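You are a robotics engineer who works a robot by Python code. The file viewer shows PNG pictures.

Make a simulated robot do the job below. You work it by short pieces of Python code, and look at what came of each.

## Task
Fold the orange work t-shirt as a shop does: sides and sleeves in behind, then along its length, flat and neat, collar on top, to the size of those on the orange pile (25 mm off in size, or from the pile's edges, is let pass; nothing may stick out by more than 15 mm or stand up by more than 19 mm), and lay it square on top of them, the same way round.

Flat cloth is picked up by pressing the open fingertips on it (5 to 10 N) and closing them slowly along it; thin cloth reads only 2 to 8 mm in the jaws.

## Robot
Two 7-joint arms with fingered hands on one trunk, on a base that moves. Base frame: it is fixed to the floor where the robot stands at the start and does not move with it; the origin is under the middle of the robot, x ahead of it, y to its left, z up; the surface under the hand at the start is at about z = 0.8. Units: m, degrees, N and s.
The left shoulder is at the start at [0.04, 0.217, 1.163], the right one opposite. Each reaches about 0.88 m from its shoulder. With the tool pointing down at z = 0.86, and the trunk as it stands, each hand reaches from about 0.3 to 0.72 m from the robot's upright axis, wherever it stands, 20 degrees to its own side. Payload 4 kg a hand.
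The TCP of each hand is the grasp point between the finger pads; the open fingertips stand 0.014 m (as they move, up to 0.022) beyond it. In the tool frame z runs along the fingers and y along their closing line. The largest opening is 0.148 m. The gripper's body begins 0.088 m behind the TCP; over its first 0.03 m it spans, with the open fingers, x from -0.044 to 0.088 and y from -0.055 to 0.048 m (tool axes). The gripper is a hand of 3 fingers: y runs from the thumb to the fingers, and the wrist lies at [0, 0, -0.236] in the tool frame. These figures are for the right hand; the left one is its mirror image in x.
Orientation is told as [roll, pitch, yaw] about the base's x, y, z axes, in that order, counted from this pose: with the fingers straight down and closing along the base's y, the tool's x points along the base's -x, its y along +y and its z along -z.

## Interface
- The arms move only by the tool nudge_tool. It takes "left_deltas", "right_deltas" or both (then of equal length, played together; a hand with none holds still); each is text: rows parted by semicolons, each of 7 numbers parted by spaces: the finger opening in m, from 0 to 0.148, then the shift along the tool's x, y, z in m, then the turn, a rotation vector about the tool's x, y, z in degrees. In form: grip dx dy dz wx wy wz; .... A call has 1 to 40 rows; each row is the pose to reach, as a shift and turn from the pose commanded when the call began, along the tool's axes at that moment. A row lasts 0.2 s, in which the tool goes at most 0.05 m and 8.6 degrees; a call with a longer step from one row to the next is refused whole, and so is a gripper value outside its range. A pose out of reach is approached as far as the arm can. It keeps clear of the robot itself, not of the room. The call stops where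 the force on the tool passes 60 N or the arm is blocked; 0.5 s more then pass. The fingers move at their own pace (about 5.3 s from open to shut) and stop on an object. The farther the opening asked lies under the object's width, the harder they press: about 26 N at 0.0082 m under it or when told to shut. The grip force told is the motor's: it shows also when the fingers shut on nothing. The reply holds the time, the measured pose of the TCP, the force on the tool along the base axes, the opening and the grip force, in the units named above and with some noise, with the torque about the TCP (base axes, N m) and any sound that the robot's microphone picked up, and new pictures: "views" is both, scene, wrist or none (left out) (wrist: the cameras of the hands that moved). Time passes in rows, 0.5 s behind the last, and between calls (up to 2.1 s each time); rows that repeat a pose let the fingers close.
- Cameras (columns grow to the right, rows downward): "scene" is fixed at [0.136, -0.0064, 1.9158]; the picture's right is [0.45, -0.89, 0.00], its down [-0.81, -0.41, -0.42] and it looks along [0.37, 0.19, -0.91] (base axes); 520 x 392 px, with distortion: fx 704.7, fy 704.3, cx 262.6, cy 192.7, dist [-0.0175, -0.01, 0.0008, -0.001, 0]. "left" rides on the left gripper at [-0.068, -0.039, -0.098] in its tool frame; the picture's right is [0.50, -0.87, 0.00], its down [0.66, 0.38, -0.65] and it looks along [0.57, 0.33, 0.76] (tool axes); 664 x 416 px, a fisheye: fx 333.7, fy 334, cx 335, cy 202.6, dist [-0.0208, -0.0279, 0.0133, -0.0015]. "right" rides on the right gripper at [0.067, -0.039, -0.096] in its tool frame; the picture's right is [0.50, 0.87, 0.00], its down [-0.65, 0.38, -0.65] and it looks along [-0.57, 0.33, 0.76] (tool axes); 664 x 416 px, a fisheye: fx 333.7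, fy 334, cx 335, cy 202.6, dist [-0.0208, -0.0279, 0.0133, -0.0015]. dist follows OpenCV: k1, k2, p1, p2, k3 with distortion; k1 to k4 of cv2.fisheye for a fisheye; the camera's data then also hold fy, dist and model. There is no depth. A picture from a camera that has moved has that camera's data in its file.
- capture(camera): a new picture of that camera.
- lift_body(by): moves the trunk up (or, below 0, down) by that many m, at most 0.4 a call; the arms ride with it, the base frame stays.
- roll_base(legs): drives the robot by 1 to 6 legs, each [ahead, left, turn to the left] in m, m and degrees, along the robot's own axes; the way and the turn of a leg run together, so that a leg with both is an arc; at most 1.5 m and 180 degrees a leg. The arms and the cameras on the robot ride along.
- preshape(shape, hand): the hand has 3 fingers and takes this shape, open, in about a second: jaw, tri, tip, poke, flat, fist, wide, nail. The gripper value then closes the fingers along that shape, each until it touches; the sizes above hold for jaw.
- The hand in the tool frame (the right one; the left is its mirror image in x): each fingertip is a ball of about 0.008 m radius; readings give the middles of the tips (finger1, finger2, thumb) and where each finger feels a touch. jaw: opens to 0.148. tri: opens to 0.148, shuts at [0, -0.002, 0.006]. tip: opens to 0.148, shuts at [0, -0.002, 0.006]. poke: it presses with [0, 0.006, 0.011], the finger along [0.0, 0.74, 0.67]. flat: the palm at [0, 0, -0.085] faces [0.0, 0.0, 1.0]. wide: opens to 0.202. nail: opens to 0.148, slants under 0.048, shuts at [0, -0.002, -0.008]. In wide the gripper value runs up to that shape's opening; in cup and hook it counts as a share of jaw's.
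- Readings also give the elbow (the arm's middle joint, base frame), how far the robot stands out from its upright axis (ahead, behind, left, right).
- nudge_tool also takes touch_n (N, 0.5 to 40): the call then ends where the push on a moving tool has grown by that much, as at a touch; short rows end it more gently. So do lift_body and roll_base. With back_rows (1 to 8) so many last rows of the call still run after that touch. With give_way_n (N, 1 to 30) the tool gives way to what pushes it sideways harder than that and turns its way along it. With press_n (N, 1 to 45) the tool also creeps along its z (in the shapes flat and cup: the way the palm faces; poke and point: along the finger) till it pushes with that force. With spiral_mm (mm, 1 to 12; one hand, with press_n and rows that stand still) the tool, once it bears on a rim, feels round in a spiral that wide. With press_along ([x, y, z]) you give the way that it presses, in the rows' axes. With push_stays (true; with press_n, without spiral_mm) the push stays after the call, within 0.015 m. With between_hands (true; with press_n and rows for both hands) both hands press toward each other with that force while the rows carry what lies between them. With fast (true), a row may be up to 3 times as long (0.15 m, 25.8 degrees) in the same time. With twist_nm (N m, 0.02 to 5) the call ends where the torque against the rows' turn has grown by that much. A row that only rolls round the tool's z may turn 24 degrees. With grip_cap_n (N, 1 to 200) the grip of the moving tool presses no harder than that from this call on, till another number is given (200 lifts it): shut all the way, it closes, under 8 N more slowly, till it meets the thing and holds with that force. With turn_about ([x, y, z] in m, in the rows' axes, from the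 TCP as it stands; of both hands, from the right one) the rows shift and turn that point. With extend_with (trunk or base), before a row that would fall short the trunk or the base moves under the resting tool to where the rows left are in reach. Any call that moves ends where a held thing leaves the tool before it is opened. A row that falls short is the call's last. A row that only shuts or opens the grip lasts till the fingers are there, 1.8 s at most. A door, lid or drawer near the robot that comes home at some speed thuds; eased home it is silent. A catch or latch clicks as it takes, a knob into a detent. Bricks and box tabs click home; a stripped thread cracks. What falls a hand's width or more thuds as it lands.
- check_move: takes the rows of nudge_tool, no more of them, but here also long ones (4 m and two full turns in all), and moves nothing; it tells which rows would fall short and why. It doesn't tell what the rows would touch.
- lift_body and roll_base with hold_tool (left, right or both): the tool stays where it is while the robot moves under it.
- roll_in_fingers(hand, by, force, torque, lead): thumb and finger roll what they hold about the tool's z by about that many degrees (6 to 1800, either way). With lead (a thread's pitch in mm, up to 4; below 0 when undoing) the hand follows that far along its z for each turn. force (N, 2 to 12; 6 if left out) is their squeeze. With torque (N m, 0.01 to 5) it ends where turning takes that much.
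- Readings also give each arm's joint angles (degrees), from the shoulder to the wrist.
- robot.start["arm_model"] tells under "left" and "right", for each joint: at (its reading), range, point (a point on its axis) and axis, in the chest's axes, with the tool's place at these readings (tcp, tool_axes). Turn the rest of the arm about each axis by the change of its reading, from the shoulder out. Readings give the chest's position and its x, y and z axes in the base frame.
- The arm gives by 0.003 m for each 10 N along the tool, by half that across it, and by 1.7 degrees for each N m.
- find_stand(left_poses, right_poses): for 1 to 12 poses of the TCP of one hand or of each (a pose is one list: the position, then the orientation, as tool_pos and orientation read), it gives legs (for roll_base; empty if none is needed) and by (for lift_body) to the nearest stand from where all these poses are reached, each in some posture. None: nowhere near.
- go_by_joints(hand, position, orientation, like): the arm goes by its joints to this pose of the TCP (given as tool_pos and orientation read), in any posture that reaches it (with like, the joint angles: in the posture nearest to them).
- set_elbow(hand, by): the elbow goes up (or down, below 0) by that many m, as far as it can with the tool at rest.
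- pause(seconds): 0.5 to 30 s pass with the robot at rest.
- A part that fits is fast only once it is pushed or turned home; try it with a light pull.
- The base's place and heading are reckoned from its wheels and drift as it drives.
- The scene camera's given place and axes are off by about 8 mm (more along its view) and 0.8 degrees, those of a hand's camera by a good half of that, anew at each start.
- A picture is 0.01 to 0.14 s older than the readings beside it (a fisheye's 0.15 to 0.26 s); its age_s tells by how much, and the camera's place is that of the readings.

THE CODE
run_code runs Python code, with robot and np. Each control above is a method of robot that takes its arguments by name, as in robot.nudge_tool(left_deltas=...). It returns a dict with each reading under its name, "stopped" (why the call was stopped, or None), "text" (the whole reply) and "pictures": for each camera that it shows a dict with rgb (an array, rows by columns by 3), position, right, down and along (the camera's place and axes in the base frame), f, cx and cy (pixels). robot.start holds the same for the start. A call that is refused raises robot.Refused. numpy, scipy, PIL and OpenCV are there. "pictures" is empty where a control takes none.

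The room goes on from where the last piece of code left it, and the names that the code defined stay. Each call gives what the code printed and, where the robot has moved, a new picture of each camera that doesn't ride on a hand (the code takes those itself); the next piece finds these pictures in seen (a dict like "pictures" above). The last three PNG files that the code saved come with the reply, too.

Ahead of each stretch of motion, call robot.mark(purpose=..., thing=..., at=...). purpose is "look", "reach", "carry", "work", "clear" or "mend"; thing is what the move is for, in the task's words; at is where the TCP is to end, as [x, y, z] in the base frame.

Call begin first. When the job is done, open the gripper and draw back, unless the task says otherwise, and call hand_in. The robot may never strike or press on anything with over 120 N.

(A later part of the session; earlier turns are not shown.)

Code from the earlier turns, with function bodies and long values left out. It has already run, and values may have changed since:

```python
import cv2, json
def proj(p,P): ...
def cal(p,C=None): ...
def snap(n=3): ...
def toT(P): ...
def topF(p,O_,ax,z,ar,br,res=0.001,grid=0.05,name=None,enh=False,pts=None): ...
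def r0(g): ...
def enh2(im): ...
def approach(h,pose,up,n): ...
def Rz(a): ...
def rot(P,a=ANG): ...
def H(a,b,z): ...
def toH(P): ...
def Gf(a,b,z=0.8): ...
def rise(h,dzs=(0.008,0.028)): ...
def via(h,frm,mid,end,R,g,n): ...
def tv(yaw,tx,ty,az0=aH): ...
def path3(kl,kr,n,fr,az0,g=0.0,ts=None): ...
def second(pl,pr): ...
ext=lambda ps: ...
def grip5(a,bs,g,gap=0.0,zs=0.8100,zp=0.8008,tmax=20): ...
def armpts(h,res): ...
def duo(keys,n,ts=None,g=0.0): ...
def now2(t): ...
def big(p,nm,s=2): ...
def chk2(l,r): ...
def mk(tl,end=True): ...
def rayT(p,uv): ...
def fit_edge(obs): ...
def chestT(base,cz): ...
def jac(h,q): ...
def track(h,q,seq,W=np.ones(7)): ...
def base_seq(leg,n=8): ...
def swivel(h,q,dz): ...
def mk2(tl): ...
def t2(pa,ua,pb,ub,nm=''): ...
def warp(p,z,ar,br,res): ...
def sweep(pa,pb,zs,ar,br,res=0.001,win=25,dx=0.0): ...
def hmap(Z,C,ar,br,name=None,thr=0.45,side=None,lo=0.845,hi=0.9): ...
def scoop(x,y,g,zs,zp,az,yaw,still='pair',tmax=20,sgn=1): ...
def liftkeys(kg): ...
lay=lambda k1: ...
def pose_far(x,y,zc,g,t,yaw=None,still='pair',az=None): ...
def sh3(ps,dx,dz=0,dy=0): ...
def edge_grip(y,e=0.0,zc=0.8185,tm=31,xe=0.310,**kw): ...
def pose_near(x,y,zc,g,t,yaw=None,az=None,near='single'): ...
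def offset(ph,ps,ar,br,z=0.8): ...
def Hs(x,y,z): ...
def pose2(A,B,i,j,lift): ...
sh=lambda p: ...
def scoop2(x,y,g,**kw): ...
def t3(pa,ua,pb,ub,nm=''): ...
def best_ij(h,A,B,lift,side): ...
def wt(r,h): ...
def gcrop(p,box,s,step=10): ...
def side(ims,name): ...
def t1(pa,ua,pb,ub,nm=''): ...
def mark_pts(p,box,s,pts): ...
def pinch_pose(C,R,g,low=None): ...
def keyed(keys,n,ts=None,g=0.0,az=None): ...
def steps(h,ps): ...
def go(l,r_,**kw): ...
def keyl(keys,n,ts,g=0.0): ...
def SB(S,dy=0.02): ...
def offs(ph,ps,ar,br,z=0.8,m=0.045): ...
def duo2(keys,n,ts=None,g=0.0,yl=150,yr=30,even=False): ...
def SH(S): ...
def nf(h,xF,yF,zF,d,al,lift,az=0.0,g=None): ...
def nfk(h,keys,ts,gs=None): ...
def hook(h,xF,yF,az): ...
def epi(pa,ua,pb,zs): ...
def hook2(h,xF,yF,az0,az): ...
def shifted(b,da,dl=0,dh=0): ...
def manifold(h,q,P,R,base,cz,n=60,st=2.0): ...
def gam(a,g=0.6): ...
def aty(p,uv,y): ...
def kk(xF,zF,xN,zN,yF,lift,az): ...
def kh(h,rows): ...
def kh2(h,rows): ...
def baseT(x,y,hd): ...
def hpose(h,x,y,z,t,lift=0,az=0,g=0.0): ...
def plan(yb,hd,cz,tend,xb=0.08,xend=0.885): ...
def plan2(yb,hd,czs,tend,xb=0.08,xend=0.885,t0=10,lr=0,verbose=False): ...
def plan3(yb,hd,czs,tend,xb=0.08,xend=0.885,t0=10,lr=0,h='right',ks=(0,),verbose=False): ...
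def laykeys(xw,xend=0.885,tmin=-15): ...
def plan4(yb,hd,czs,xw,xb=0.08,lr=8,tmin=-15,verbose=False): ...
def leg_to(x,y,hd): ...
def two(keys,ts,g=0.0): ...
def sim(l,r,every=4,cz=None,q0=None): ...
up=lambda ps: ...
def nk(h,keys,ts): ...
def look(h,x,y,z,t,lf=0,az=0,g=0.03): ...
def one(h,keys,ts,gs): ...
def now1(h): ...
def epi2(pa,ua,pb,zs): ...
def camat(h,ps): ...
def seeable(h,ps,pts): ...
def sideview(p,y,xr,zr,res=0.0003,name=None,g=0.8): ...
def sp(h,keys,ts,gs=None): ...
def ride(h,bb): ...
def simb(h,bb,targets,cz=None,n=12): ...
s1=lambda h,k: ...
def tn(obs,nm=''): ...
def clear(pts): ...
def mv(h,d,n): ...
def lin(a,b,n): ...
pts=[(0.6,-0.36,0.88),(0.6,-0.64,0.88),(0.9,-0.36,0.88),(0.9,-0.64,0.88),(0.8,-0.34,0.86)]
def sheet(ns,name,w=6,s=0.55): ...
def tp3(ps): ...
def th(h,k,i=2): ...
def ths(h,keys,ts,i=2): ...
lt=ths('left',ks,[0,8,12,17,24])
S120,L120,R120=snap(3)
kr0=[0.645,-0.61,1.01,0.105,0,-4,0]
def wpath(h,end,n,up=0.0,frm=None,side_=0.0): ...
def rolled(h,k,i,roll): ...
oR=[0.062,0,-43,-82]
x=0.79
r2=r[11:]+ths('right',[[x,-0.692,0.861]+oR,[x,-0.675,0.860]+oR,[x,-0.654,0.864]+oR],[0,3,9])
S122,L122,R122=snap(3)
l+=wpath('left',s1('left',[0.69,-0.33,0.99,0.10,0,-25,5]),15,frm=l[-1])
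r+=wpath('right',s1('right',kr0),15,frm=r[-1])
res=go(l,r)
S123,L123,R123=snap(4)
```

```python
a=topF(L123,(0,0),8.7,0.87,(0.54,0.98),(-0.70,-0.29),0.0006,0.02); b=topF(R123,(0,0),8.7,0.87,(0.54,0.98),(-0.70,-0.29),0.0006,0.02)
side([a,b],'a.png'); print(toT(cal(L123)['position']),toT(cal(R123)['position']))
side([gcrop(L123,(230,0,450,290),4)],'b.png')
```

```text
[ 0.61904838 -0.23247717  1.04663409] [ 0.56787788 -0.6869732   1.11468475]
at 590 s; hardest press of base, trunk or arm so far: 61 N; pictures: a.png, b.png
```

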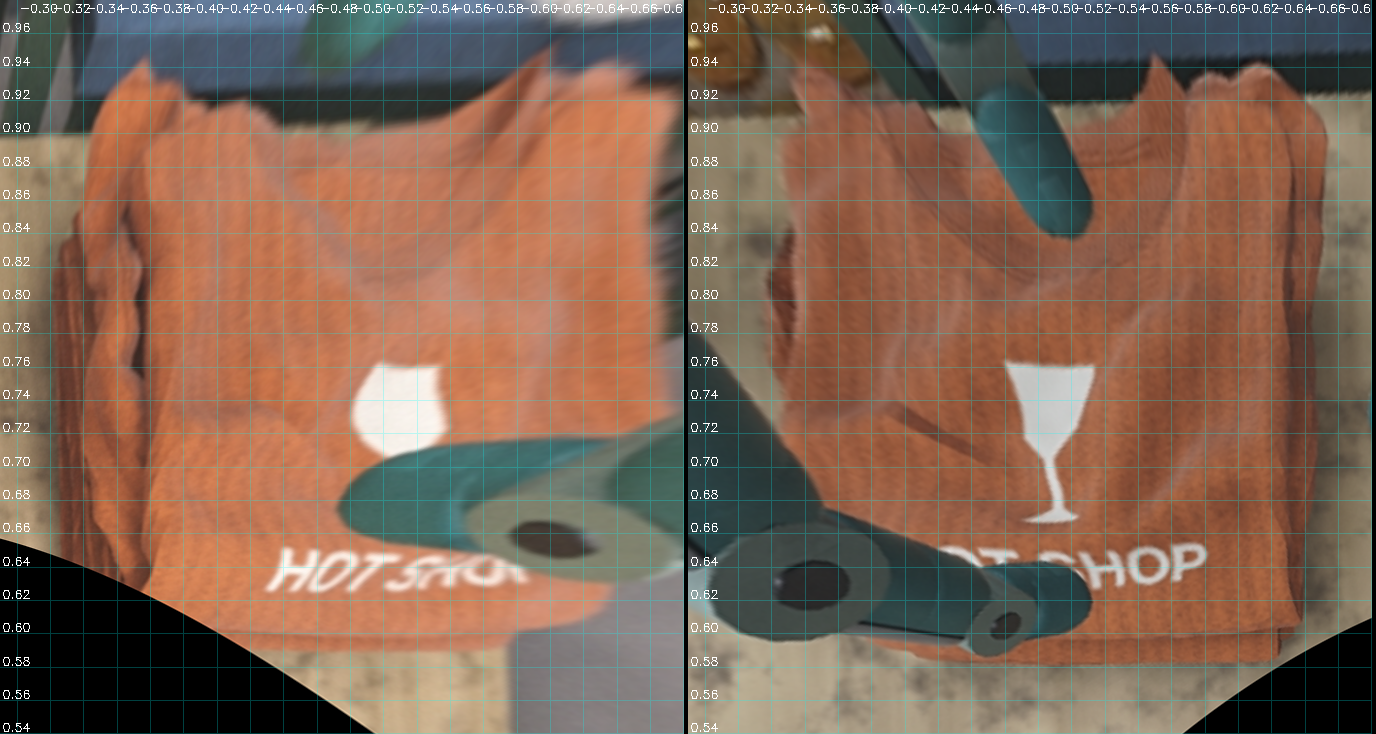

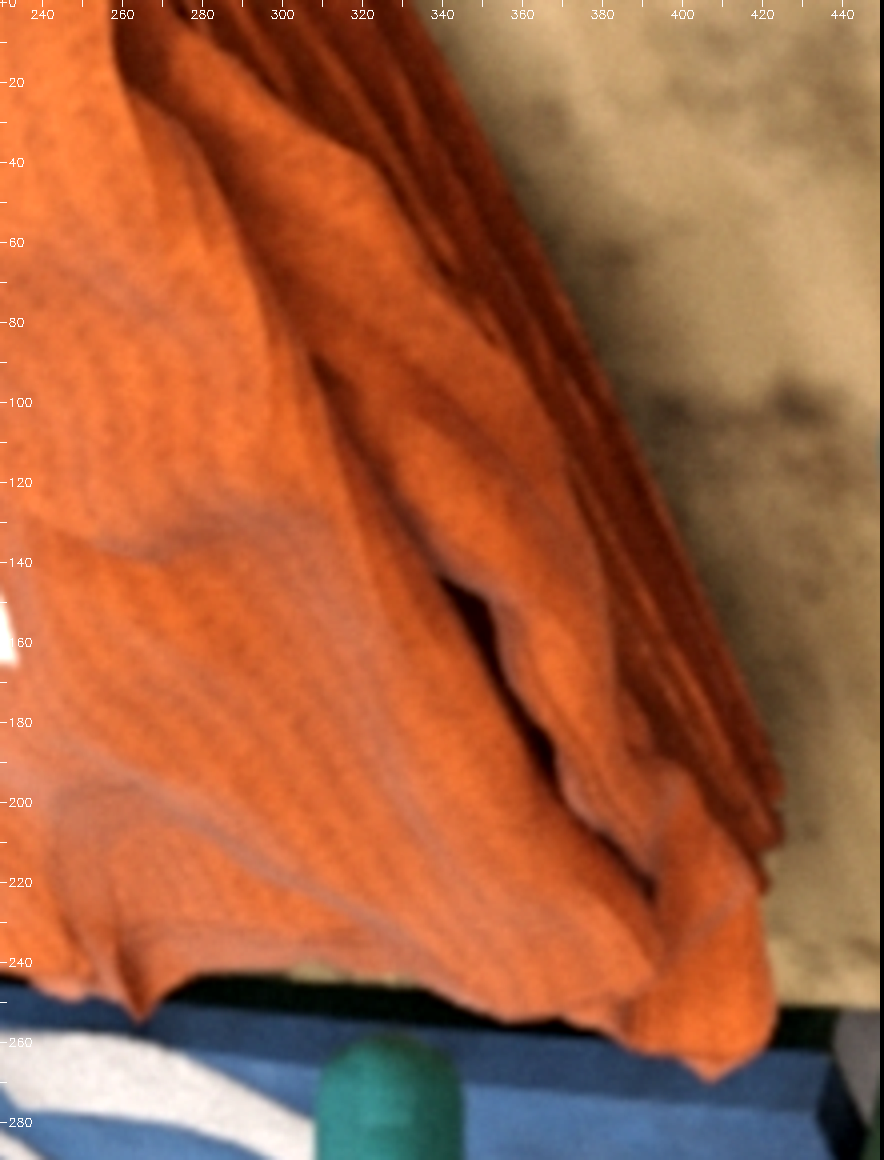

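```python
def ray_tool(h,uv2):
    if h=='left': O=np.array([-0.068,-0.039,-0.098]); Rr=np.array([0.50,-0.866,0]); D=np.array([0.66,0.38,-0.65]); A=np.array([0.57,0.33,0.76])
    else: O=np.array([0.067,-0.039,-0.096]); Rr=np.array([0.50,0.866,0]); D=np.array([-0.65,0.38,-0.65]); A=np.array([-0.57,0.33,0.76])
    x=(uv2[0]/2-.25-335)/333.7; y=(uv2[1]/2-.25-202.6)/334; td=np.hypot(x,y); t=td
    for _ in range(8): t=td/(1-0.0208*t**2-0.0279*t**4+0.0133*t**6-0.0015*t**8)
    v=np.sin(t)*(x*Rr+y*D)/td+np.cos(t)*A; return O,v
for g,ptsuv in ((0.0445,[(800,275,0),(860,296,-.007),(1070,372,-.009)]),(0.083,[(898,238,0),(958,262,-.007),(1152,367,-.009)]),(0.1016,[(958,212,0),(1008,241,-.007),(1178,370,-.009)]),(0.0056,[(700,320,0),(743,340,-.007),(932,402,-.009)])):
    out=[]
    for u,v_,xx in ptsuv:
        O,v=ray_tool('left',(u,v_)); out.append((O+v*(xx-O[0])/v[0]).round(4)[1:].tolist())
    a=np.array(out); print(g,out,'slopes',[round(np.degrees(np.arctan2(a[0,0]-a[k,0],a[0,1]-a[k,1]))) for k in (1,2)])
```

```text
0.0445 [[-0.0288, 0.0148], [-0.0381, -0.0102], [-0.0586, -0.0444]] slopes [20, 27]
0.083 [[-0.0494, 0.0125], [-0.0547, -0.0124], [-0.0681, -0.0491]] slopes [12, 17]
0.1016 [[-0.0626, 0.0125], [-0.0638, -0.0125], [-0.0708, -0.0512]] slopes [3, 7]
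0.0056 [[-0.0065, 0.0152], [-0.0175, -0.0081], [-0.0414, -0.0397]] slopes [25, 32]
at 590 s; hardest press of base, trunk or arm so far: 61 N; pictures: none, as the robot has not moved
```

```python
def fmodel(ps):
    P,R,g=ps; r0=0.0085+0.497*g; gs=[0.0056,0.0445,0.083,0.1016]
    r1=np.interp(g,gs,[0.0175,0.0381,0.0547,0.0638]); r2=np.interp(g,gs,[0.0414,0.0586,0.0681,0.0708]); z1=np.interp(g,gs,[-0.012,-0.014,-0.016,-0.016]); z2=np.interp(g,gs,[-0.042,-0.046,-0.05,-0.052])
    out=[]
    for d in ([.866,.5],[-.866,.5],[0,-1]):
        out.append([P+R@np.array([r*d[0],r*d[1],z]) for r,z in ((r0,0.006),(r1,z1),(r2,z2))])
    return np.array(out)
def ov(p,ps,box,s=5):
    im=gcrop(p,box,s)
    for f in fmodel(ps):
        uv=(proj(cal(p),f)-np.array(box[:2])+.5)*s
        for q in uv: cv2.circle(im,tuple(int(v) for v in q),4,(255,255,0),-1)
    return im
side([ov(R120,lt[-1],(380,250,520,400)),ov(L122,r2[-1],(0,0,160,150))],'a.png')
```

```text
at 590 s; hardest press of base, trunk or arm so far: 61 N; pictures: a.png
```

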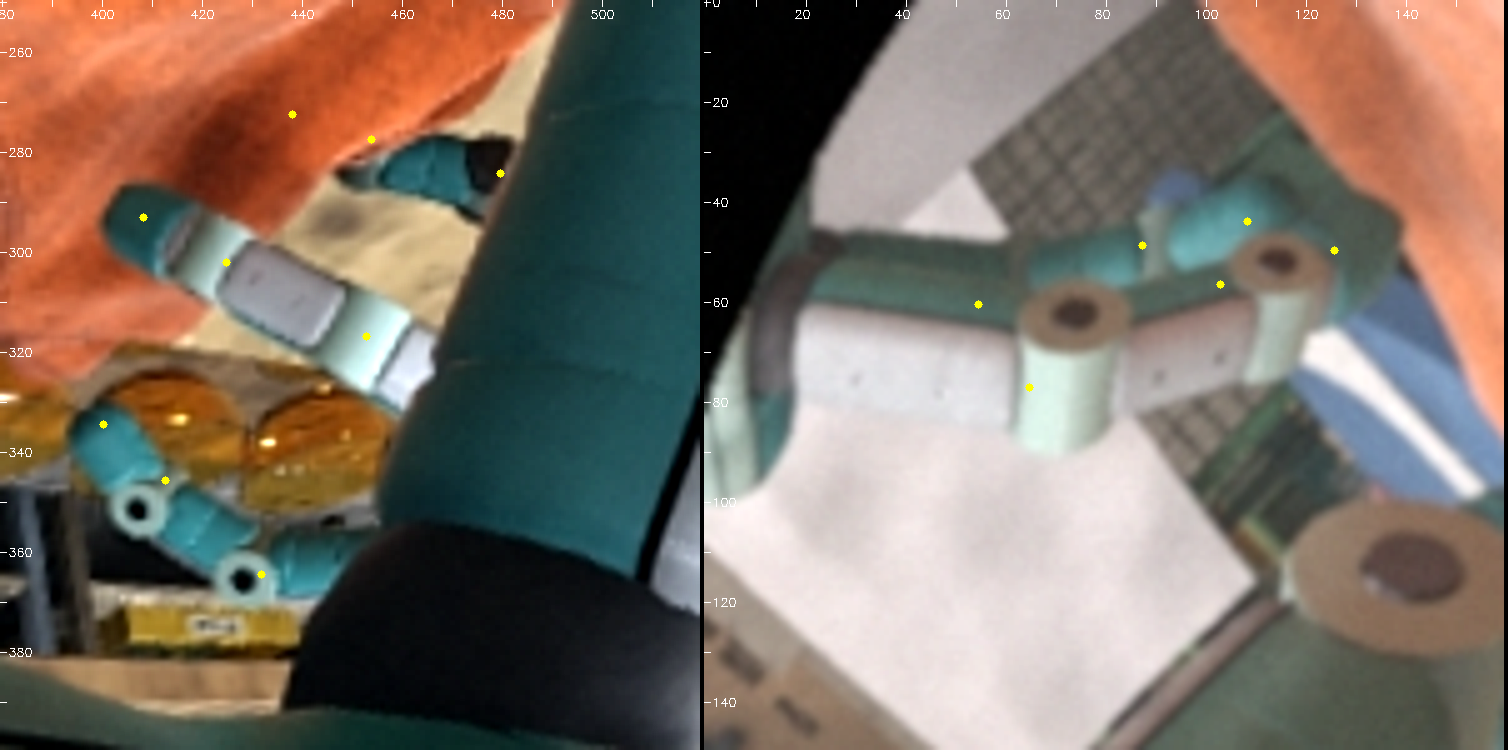

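```python
oL=[0.095,3,-46,36]
pinR=[0.675,-0.52,0.90,0.075,0,0,0]
r=wpath('right',s1('right',pinR),12)
l=wpath('left',th('left',[0.785,-0.325,0.895]+oL),12)
l3=ths('left',[[0.785,-0.325,0.895]+oL,[0.79,-0.345,0.884]+oL,[0.792,-0.362,0.871]+oL,[0.795,-0.418,0.869]+oL],[0,3,7,16])
sim(l+l3,r,every=3); print(steps('left',l+l3),steps('right',r)); print(tp3(r[-1]).round(3))
```

```text
left j4min 21.0 err 0.0 margin 11.0 j 7 clear 0.498 end [  82.  -11.  -74.   21. -110.   52.  144.]
right j4min 51.0 err 0.0 margin 37.0 j 3 clear 0.136 end [  97.   24. -106.   55. -108.  100.   81.]
[0.136, 0.147, 0.168, 0.185]
(np.float64(0.0142), np.float64(3.83)) (np.float64(0.0155), np.float64(0.41))
[[ 0.637 -0.52   0.9  ]
 [ 0.712 -0.52   0.9  ]
 [ 0.675 -0.585  0.9  ]]
at 590 s; hardest press of base, trunk or arm so far: 61 N; pictures: none, as the robot has not moved
```

```python
pinR=[0.672,-0.54,0.90,0.075,0,0,0]
r=wpath('right',s1('right',pinR),12)
robot.mark(purpose="reach",thing="orange t-shirt",at=[float(v) for v in l[-1][0]])
res=go(l,r,quiet=True); print(res['stopped'],res['right_ft_force'],res['left_ft_force'])
rd=[s1('right',k) for k in lin(pinR,pinR[:2]+[0.866]+pinR[3:],10)]
robot.mark(purpose="work",thing="orange t-shirt, holding it down",at=[float(v) for v in rd[-1][0]])
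res=go(None,rd,touch_n=4); print(wt(res,'right'))
S124,L124,R124=snap(3); big(L124,'a'); big(R124,'b')
```

```text
None [-0.1, 0.7, -0.1] [-2.0, 1.4, -0.2]
t 596.3 stopped stopped in row 10 (right hand): the force on the tool changed by as much as was asked; the commanded pose now lies on the row's line, as far along as the tool got
left [0.847, -0.2272, 0.9384] [45.9, 3.1, -135.7] F [-1.8, 1.6, -0.5] gap 0.0935 gf 0.1 q [82.3, 12.6, -78.0, 58.3, -117.3, 56.6, 161.0]
   tips [[-0.0463, 0.0282, 0.0062], [0.0469, 0.0273, 0.006], [0.0001, -0.0545, 0.0066]] elbow [0.493, 0.056, 1.089]
right [0.7507, -0.4532, 0.882] [0.2, -0.4, 8.7] F [-0.8, 1.1, 2.4] gap 0.0694 gf 0.1 q [95.3, 26.3, -105.3, 55.8, -108.6, 97.6, 81.2]
   tips [[0.0374, 0.0206, 0.006], [-0.0367, 0.022, 0.0059], [-0.0003, -0.0425, 0.0062]] elbow [0.489, -0.565, 1.155]
base [0.1038, -0.2199, 1.6] chest [0.1062, -0.2226, 1.1309]
   right joints allow a turn about the tool's z of [100.0, -250.0]
   hardest press of base, trunk or arm so far 61 N
   stops so far 1
   stopped in row 10 (right hand) the force on the tool changed by as much as was asked; the commanded pose now lies on the row's line, as far along as the tool got
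[array([ 0.6362, -0.5409,  0.8758]), array([ 0.7103, -0.5395,  0.8764]), array([ 0.6739, -0.604 ,  0.8757])]
at 597 s; hardest press of base, trunk or arm so far: 61 N; pictures: scene, a.png, b.png
```

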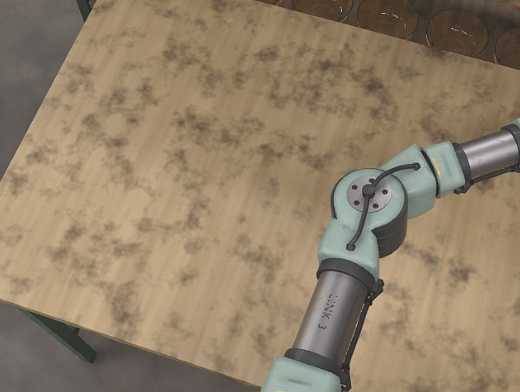

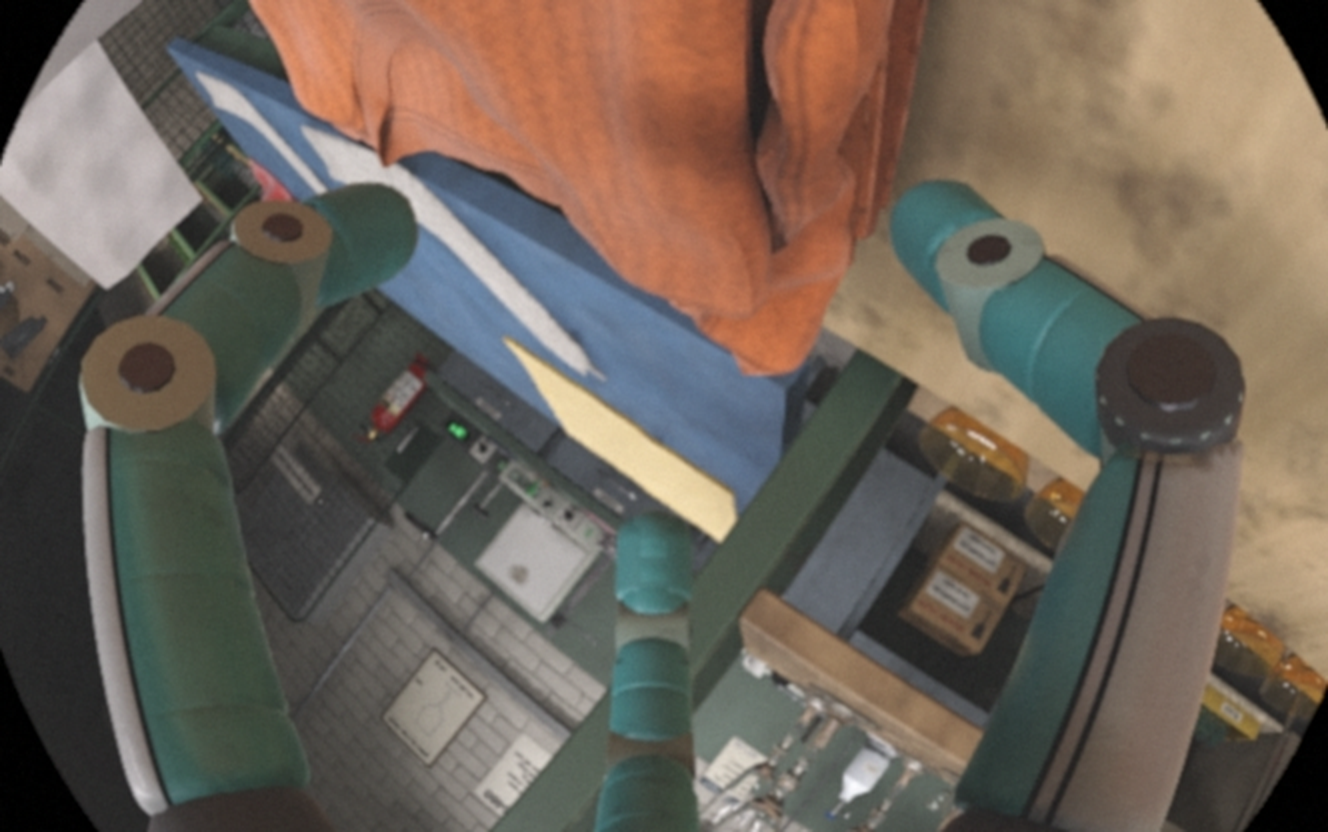

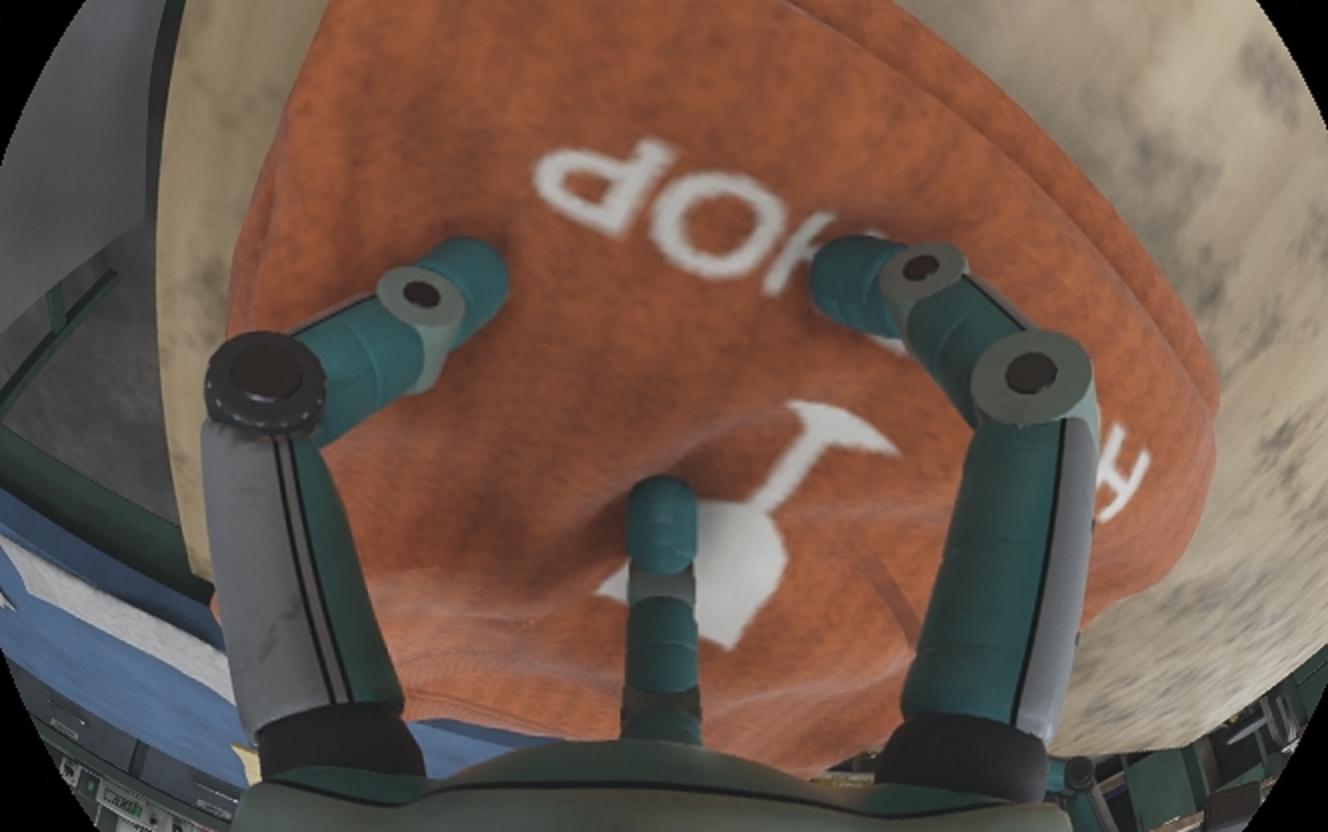

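```python
print(toT(cal(L124)['position']))
tn([(L123,(702,298)),(L124,(768,22))],'seam a'); tn([(L123,(740,392)),(L124,(757,155))],'seam b'); tn([(L123,(782,440)),(L124,(778,248))],'seam c'); tn([(L123,(815,540)),(L124,(750,374))],'hem tip'); tn([(L123,(785,492)),(L124,(752,312))],'shoulder')
side([topF(L124,(0,0),8.7,z,(0.72,0.96),(-0.44,-0.30),0.0004,0.02,enh=True) for z in (0.88,)]+[topF(L123,(0,0),8.7,0.88,(0.72,0.96),(-0.44,-0.30),0.0004,0.02,enh=True)],'a.png')
```

```text
[ 0.69811776 -0.31489227  0.96792734]
seam a [ 0.752 -0.357  0.891] 19.9
seam b [ 0.802 -0.365  0.883] 2.3
seam c [ 0.842 -0.362  0.876] 1.7
hem tip [ 0.926 -0.368  0.88 ] 0.7
shoulder [ 0.869 -0.365  0.885] 1.4
at 597 s; hardest press of base, trunk or arm so far: 61 N; pictures: a.png
```

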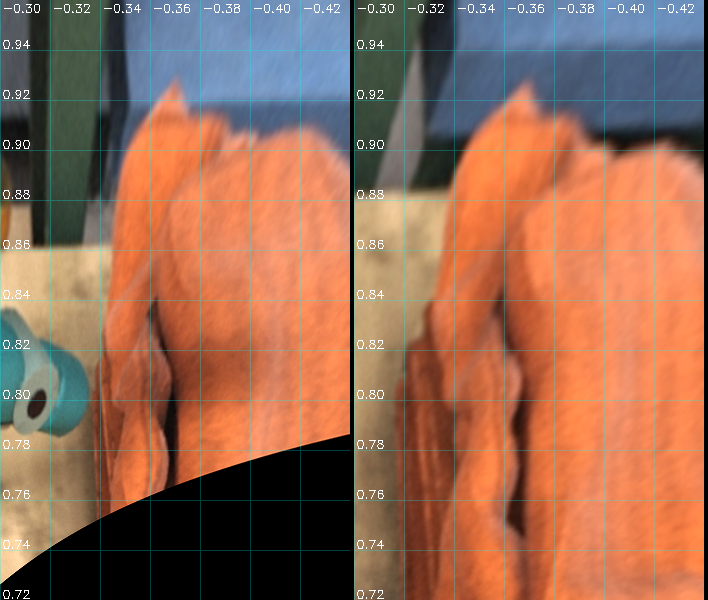

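```python
l3=ths('left',[[0.785,-0.325,0.895]+oL,[0.792,-0.350,0.885]+oL,[0.795,-0.368,0.873]+oL,[0.795,-0.418,0.871]+oL],[0,4,8,17])
sim(l3,None)
robot.mark(purpose="work",thing="orange t-shirt, left side fold",at=[float(v) for v in l3[-1][0]])
res=go(l3[:10],None,quiet=True); print(res['left_ft_force'],res.get('left_touch')); S125,L125,R125=snap(2); big(L125,'a')
if abs(res['left_ft_force'][2]+0.5)<5:
    res=go(l3[10:],None); S126,L126,R126=snap(3); big(L126,'b'); big(R126,'c')
```

```text
left j4min 22.0 err 0.0 margin 12.0 j 7 clear 0.498 end [  82.  -11.  -74.   22. -110.   52.  144.]
[-1.3, 1.7, -0.8] None
t 604.0 stopped None
left [0.8701, -0.3182, 0.9148] [45.9, 3.2, -135.7] F [-1.7, 1.7, -0.9] gap 0.093 gf 0.0 q [82.1, -7.7, -75.2, 28.2, -112.1, 52.4, 148.6]
   tips [[-0.0463, 0.0282, 0.0062], [0.0469, 0.0273, 0.006], [-0.0001, -0.054, 0.0056]] elbow [0.492, -0.073, 1.09]
right [0.7498, -0.4538, 0.8822] [0.2, -0.4, 8.7] F [0.8, 0.9, 2.6] gap 0.0689 gf 0.0 q [95.3, 26.5, -105.3, 56.3, -108.6, 97.5, 81.5]
   tips [[0.0365, 0.0205, 0.0064], [-0.0364, 0.0217, 0.0054], [0.0004, -0.043, 0.0063]] elbow [0.488, -0.566, 1.155]
base [0.1038, -0.2199, 1.6] chest [0.1062, -0.2232, 1.131]
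   left joints allow a turn about the tool's z of [320.0, -30.0]
   hardest press of base, trunk or arm so far 61 N
   stops so far 1
at 605 s; hardest press of base, trunk or arm so far: 61 N; pictures: scene, a.png, b.png, c.png
```

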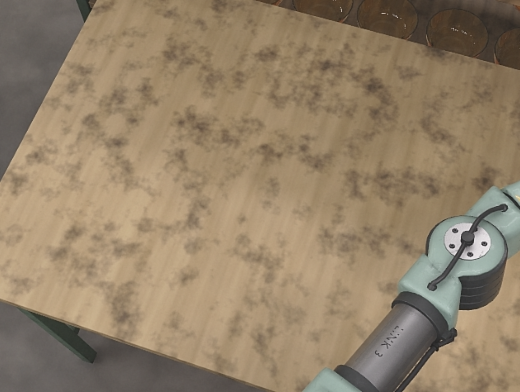

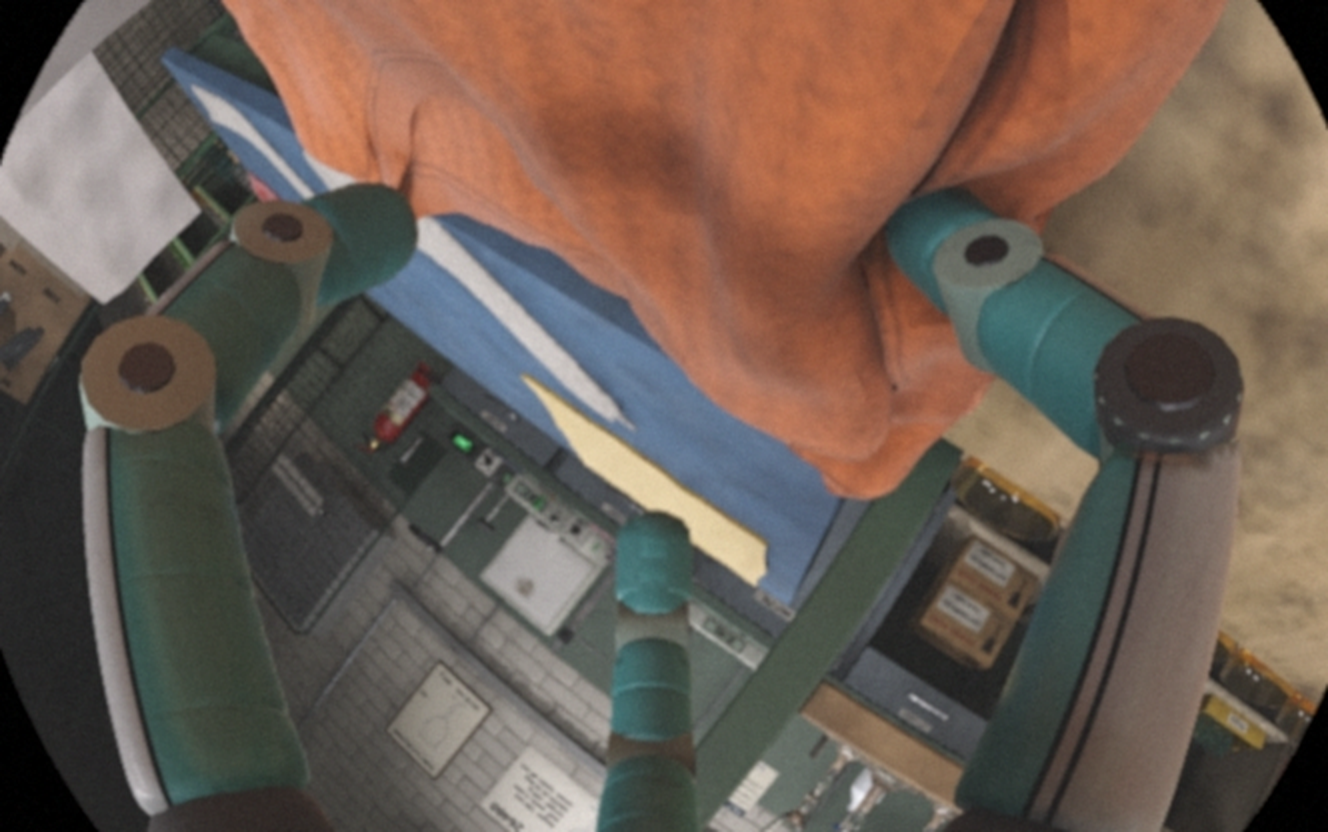

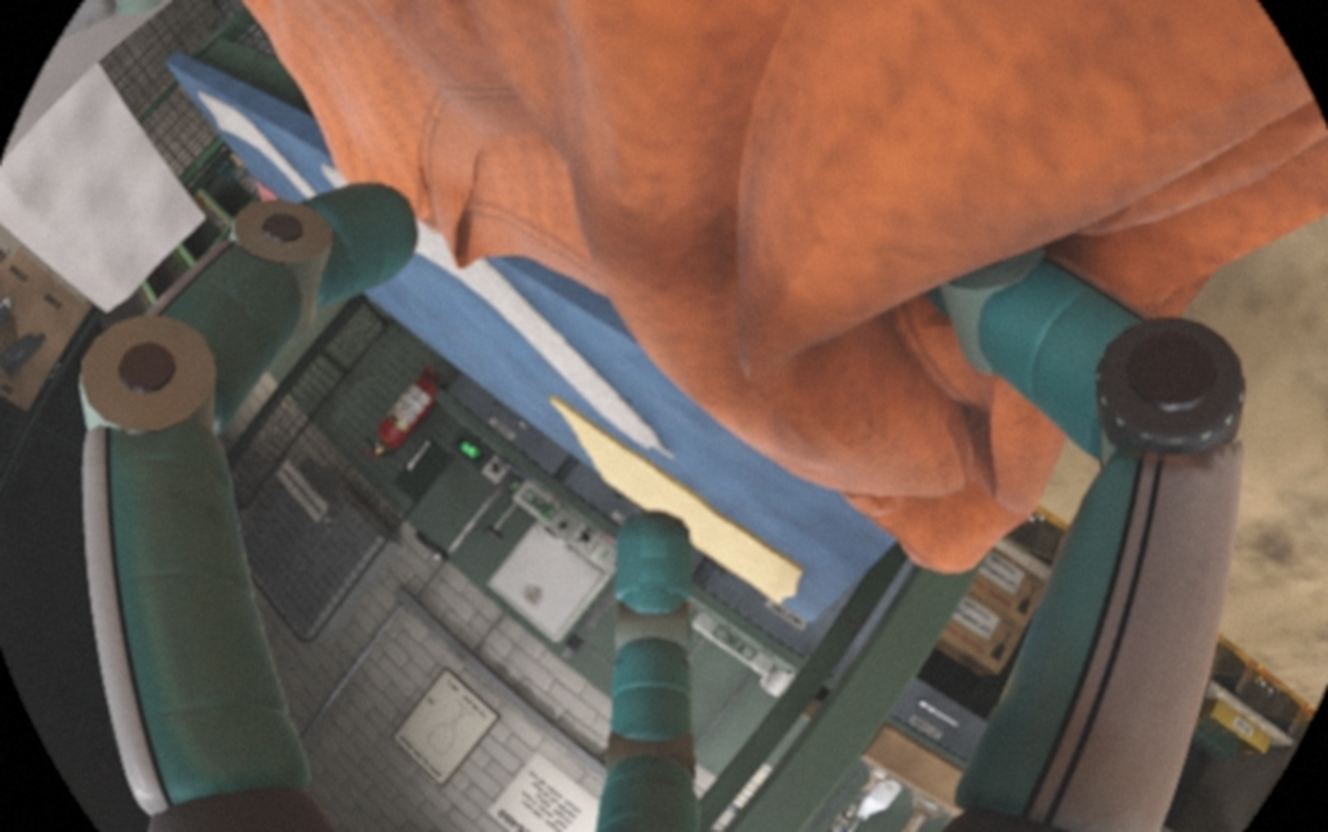

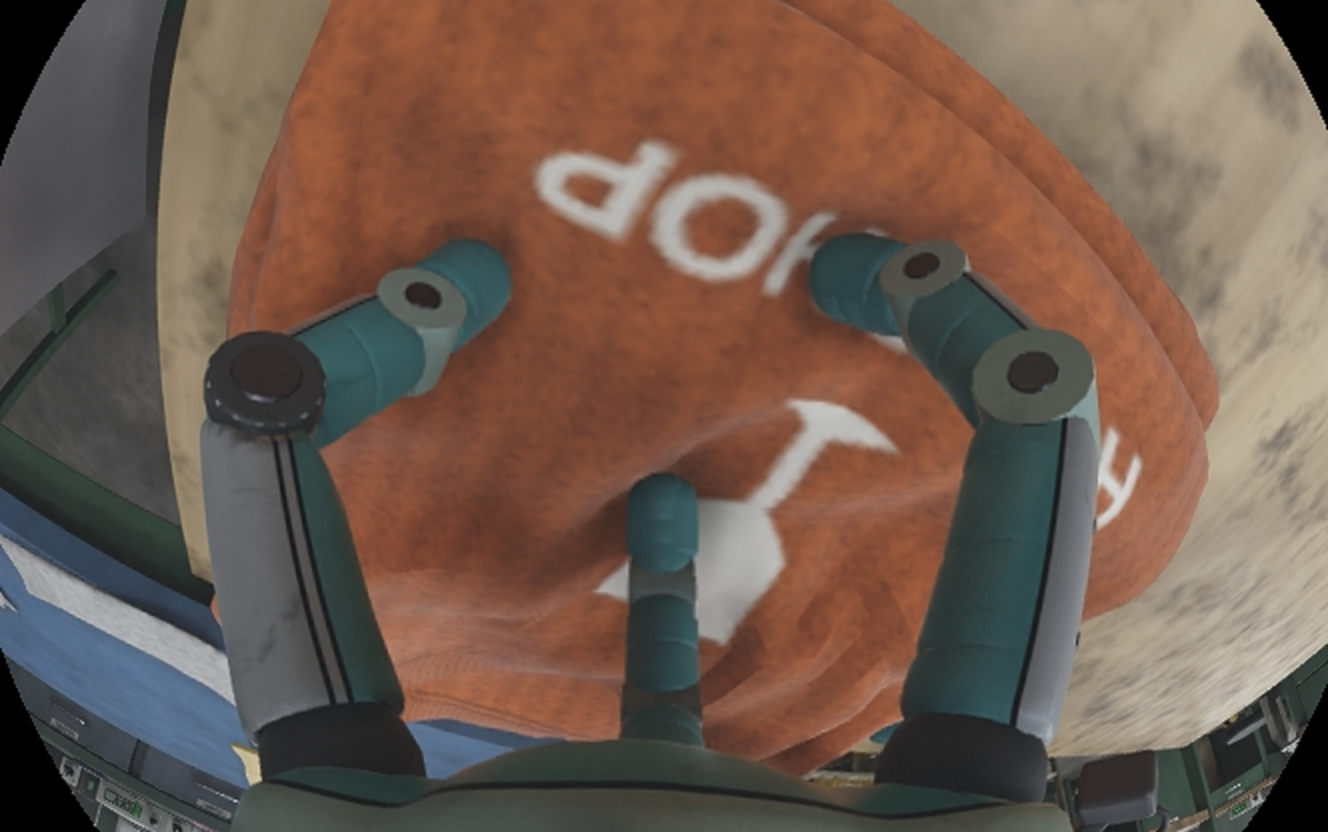

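```python
l=ths('left',[[0.795,-0.418,0.871]+oL,[0.793,-0.410,0.883]+oL,[0.788,-0.36,0.888]+oL,[0.78,-0.315,0.897]+oL],[0,2,8,13])
sim(l,None)
robot.mark(purpose="clear",thing="orange t-shirt, left side fold",at=[float(v) for v in l[-1][0]])
res=go(l,None); S127,L127,R127=snap(3); big(L127,'b'); big(R127,'c')
side([topF(p,(0,0),8.7,0.87,(0.72,0.96),(-0.44,-0.30),0.0004,0.02,enh=True) for p in (L124,L127)],'a.png')
```

```text
left j4min 27.0 err 0.0 margin 9.0 j 7 clear 0.501 end [  82.   14.  -78.   61. -118.   57.  163.]
t 608.8 stopped None
left [0.8402, -0.2177, 0.9412] [46.0, 3.1, -135.6] F [-1.2, 0.9, -0.9] gap 0.0938 gf 0.0 q [82.3, 14.9, -78.0, 62.0, -118.3, 57.2, 162.6]
   tips [[-0.0463, 0.0282, 0.0062], [0.0469, 0.0273, 0.006], [0.0002, -0.0546, 0.0064]] elbow [0.49, 0.07, 1.09]
right [0.7497, -0.4535, 0.8823] [0.2, -0.4, 8.7] F [0.9, 0.8, 2.2] gap 0.07 gf 0.1 q [95.3, 26.5, -105.3, 56.3, -108.6, 97.5, 81.5]
   tips [[0.0365, 0.0205, 0.0064], [-0.0364, 0.0217, 0.0054], [0.0, -0.043, 0.0065]] elbow [0.488, -0.566, 1.155]
base [0.1038, -0.2199, 1.6] chest [0.1061, -0.2226, 1.131]
   left joints allow a turn about the tool's z of [340.0, -30.0]
   hardest press of base, trunk or arm so far 61 N
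   stops so far 1
at 609 s; hardest press of base, trunk or arm so far: 61 N; pictures: scene, b.png, c.png, a.png
```

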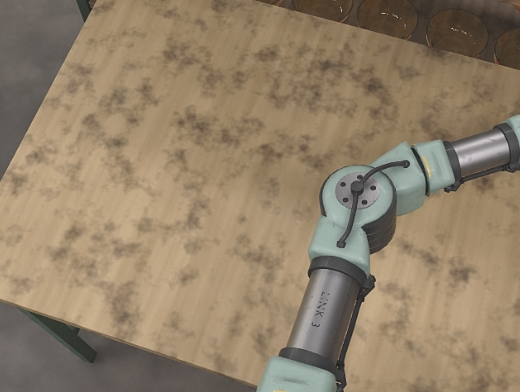

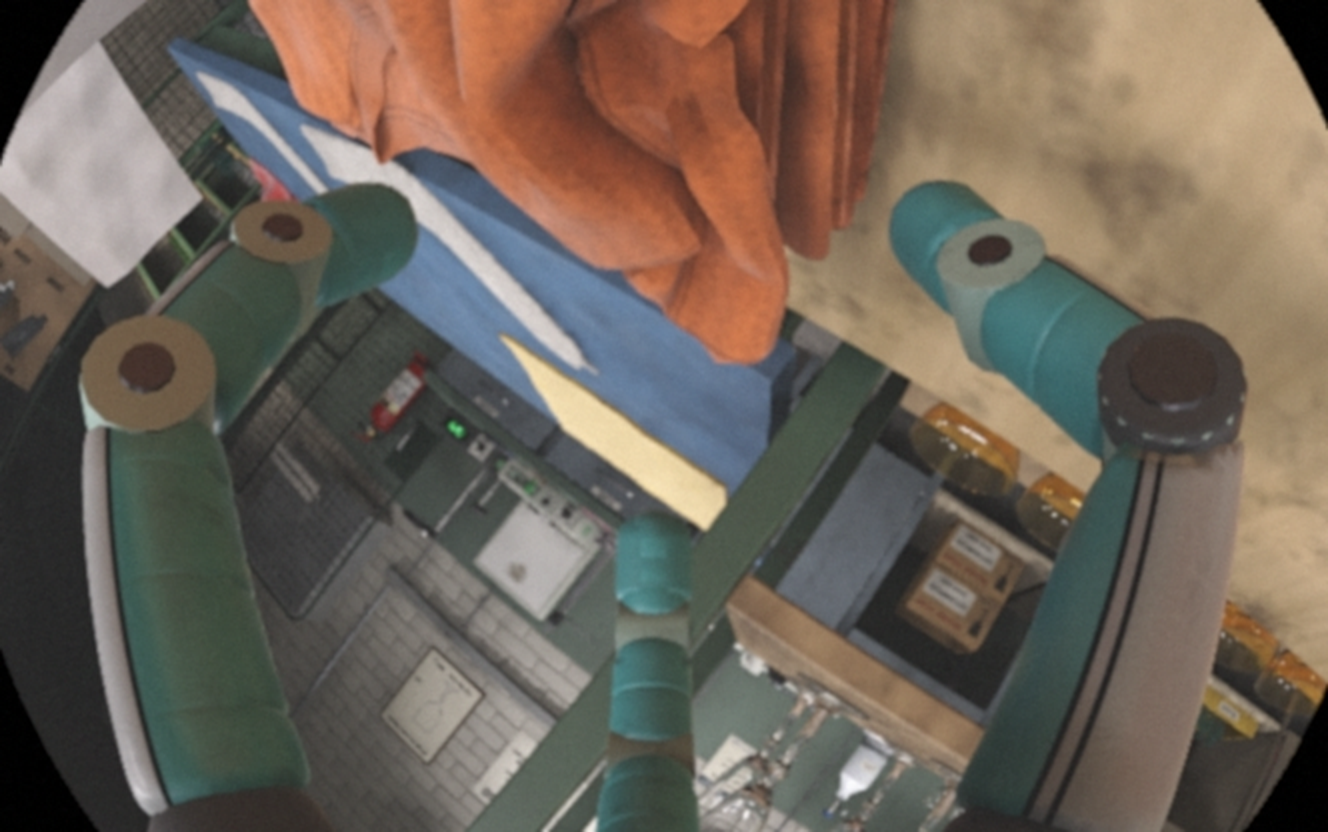

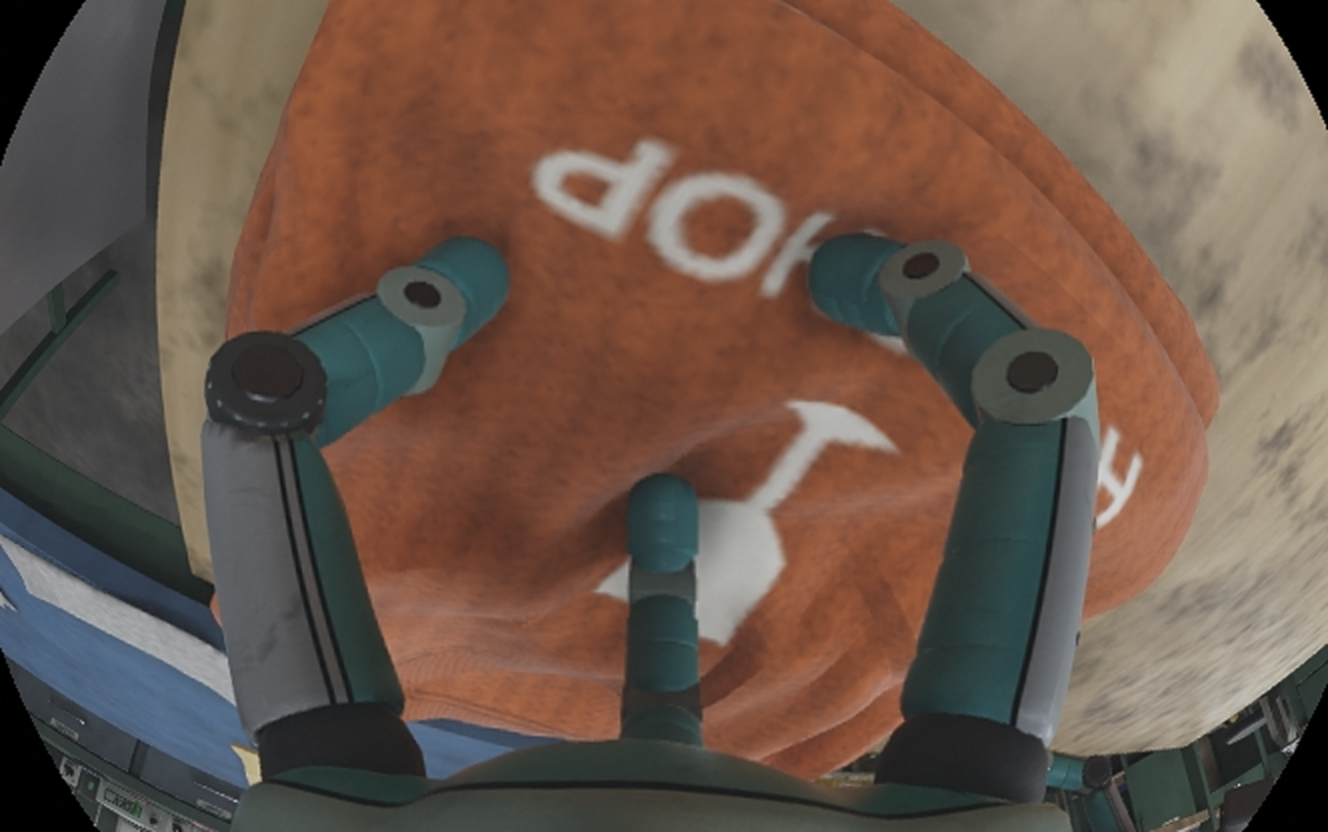

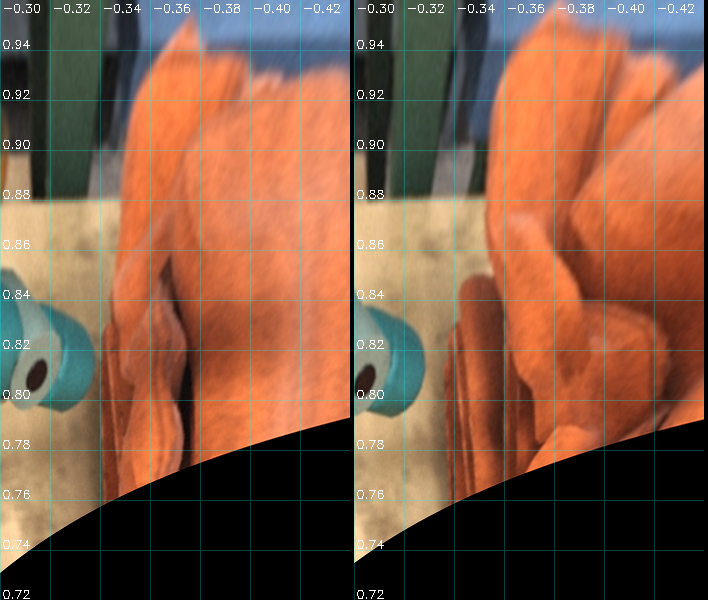

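```python
l=wpath('left',s1('left',[0.745,-0.375,0.985,0.085,12,-22,12]),10)
sim(l,None); print(seeable('left',l[-1],[(0.7,-0.37,0.88),(0.8,-0.43,0.9),(0.9,-0.37,0.88)]))
robot.mark(purpose="mend",thing="orange t-shirt, left edge of the top panel",at=[float(v) for v in l[-1][0]])
res=go(l,None); S128,L128,R128=snap(4); big(L128,'b')
side([topF(p,(0,0),8.7,0.885,(0.62,0.96),(-0.55,-0.30),0.0005,0.02,enh=True) for p in (L123,L128)],'a.png')
```

```text
left j4min 55.0 err 0.0 margin 11.0 j 7 clear 0.539 end [  96.    6.  -90.   55. -111.   82.  132.]
([[304.0, -23.0], [284.0, 138.0], [402.0, 187.0]], [0.654, -0.297, 1.034], 'lowest tip', np.float64(0.95))
t 611.4 stopped None
left [0.7843, -0.2336, 0.9821] [21.8, 12.1, -159.8] F [-0.8, 0.6, -1.4] gap 0.0809 gf 0.0 q [96.9, 7.0, -90.1, 56.3, -111.1, 82.3, 132.6]
   tips [[-0.042, 0.0233, 0.0057], [0.0422, 0.0237, 0.006], [0.0, -0.0497, 0.0062]] elbow [0.497, 0.019, 1.176]
right [0.7497, -0.4538, 0.8822] [0.2, -0.4, 8.7] F [0.5, 0.5, 1.9] gap 0.07 gf 0.0 q [95.3, 26.5, -105.3, 56.3, -108.6, 97.5, 81.4]
   tips [[0.0365, 0.0205, 0.0064], [-0.0364, 0.0217, 0.0054], [0.0, -0.043, 0.0065]] elbow [0.488, -0.566, 1.155]
base [0.1038, -0.2199, 1.6] chest [0.1061, -0.2229, 1.131]
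   left joints allow a turn about the tool's z of [300.0, -40.0]
   hardest press of base, trunk or arm so far 61 N
   stops so far 1
at 611 s; hardest press of base, trunk or arm so far: 61 N; pictures: scene, b.png, a.png
```

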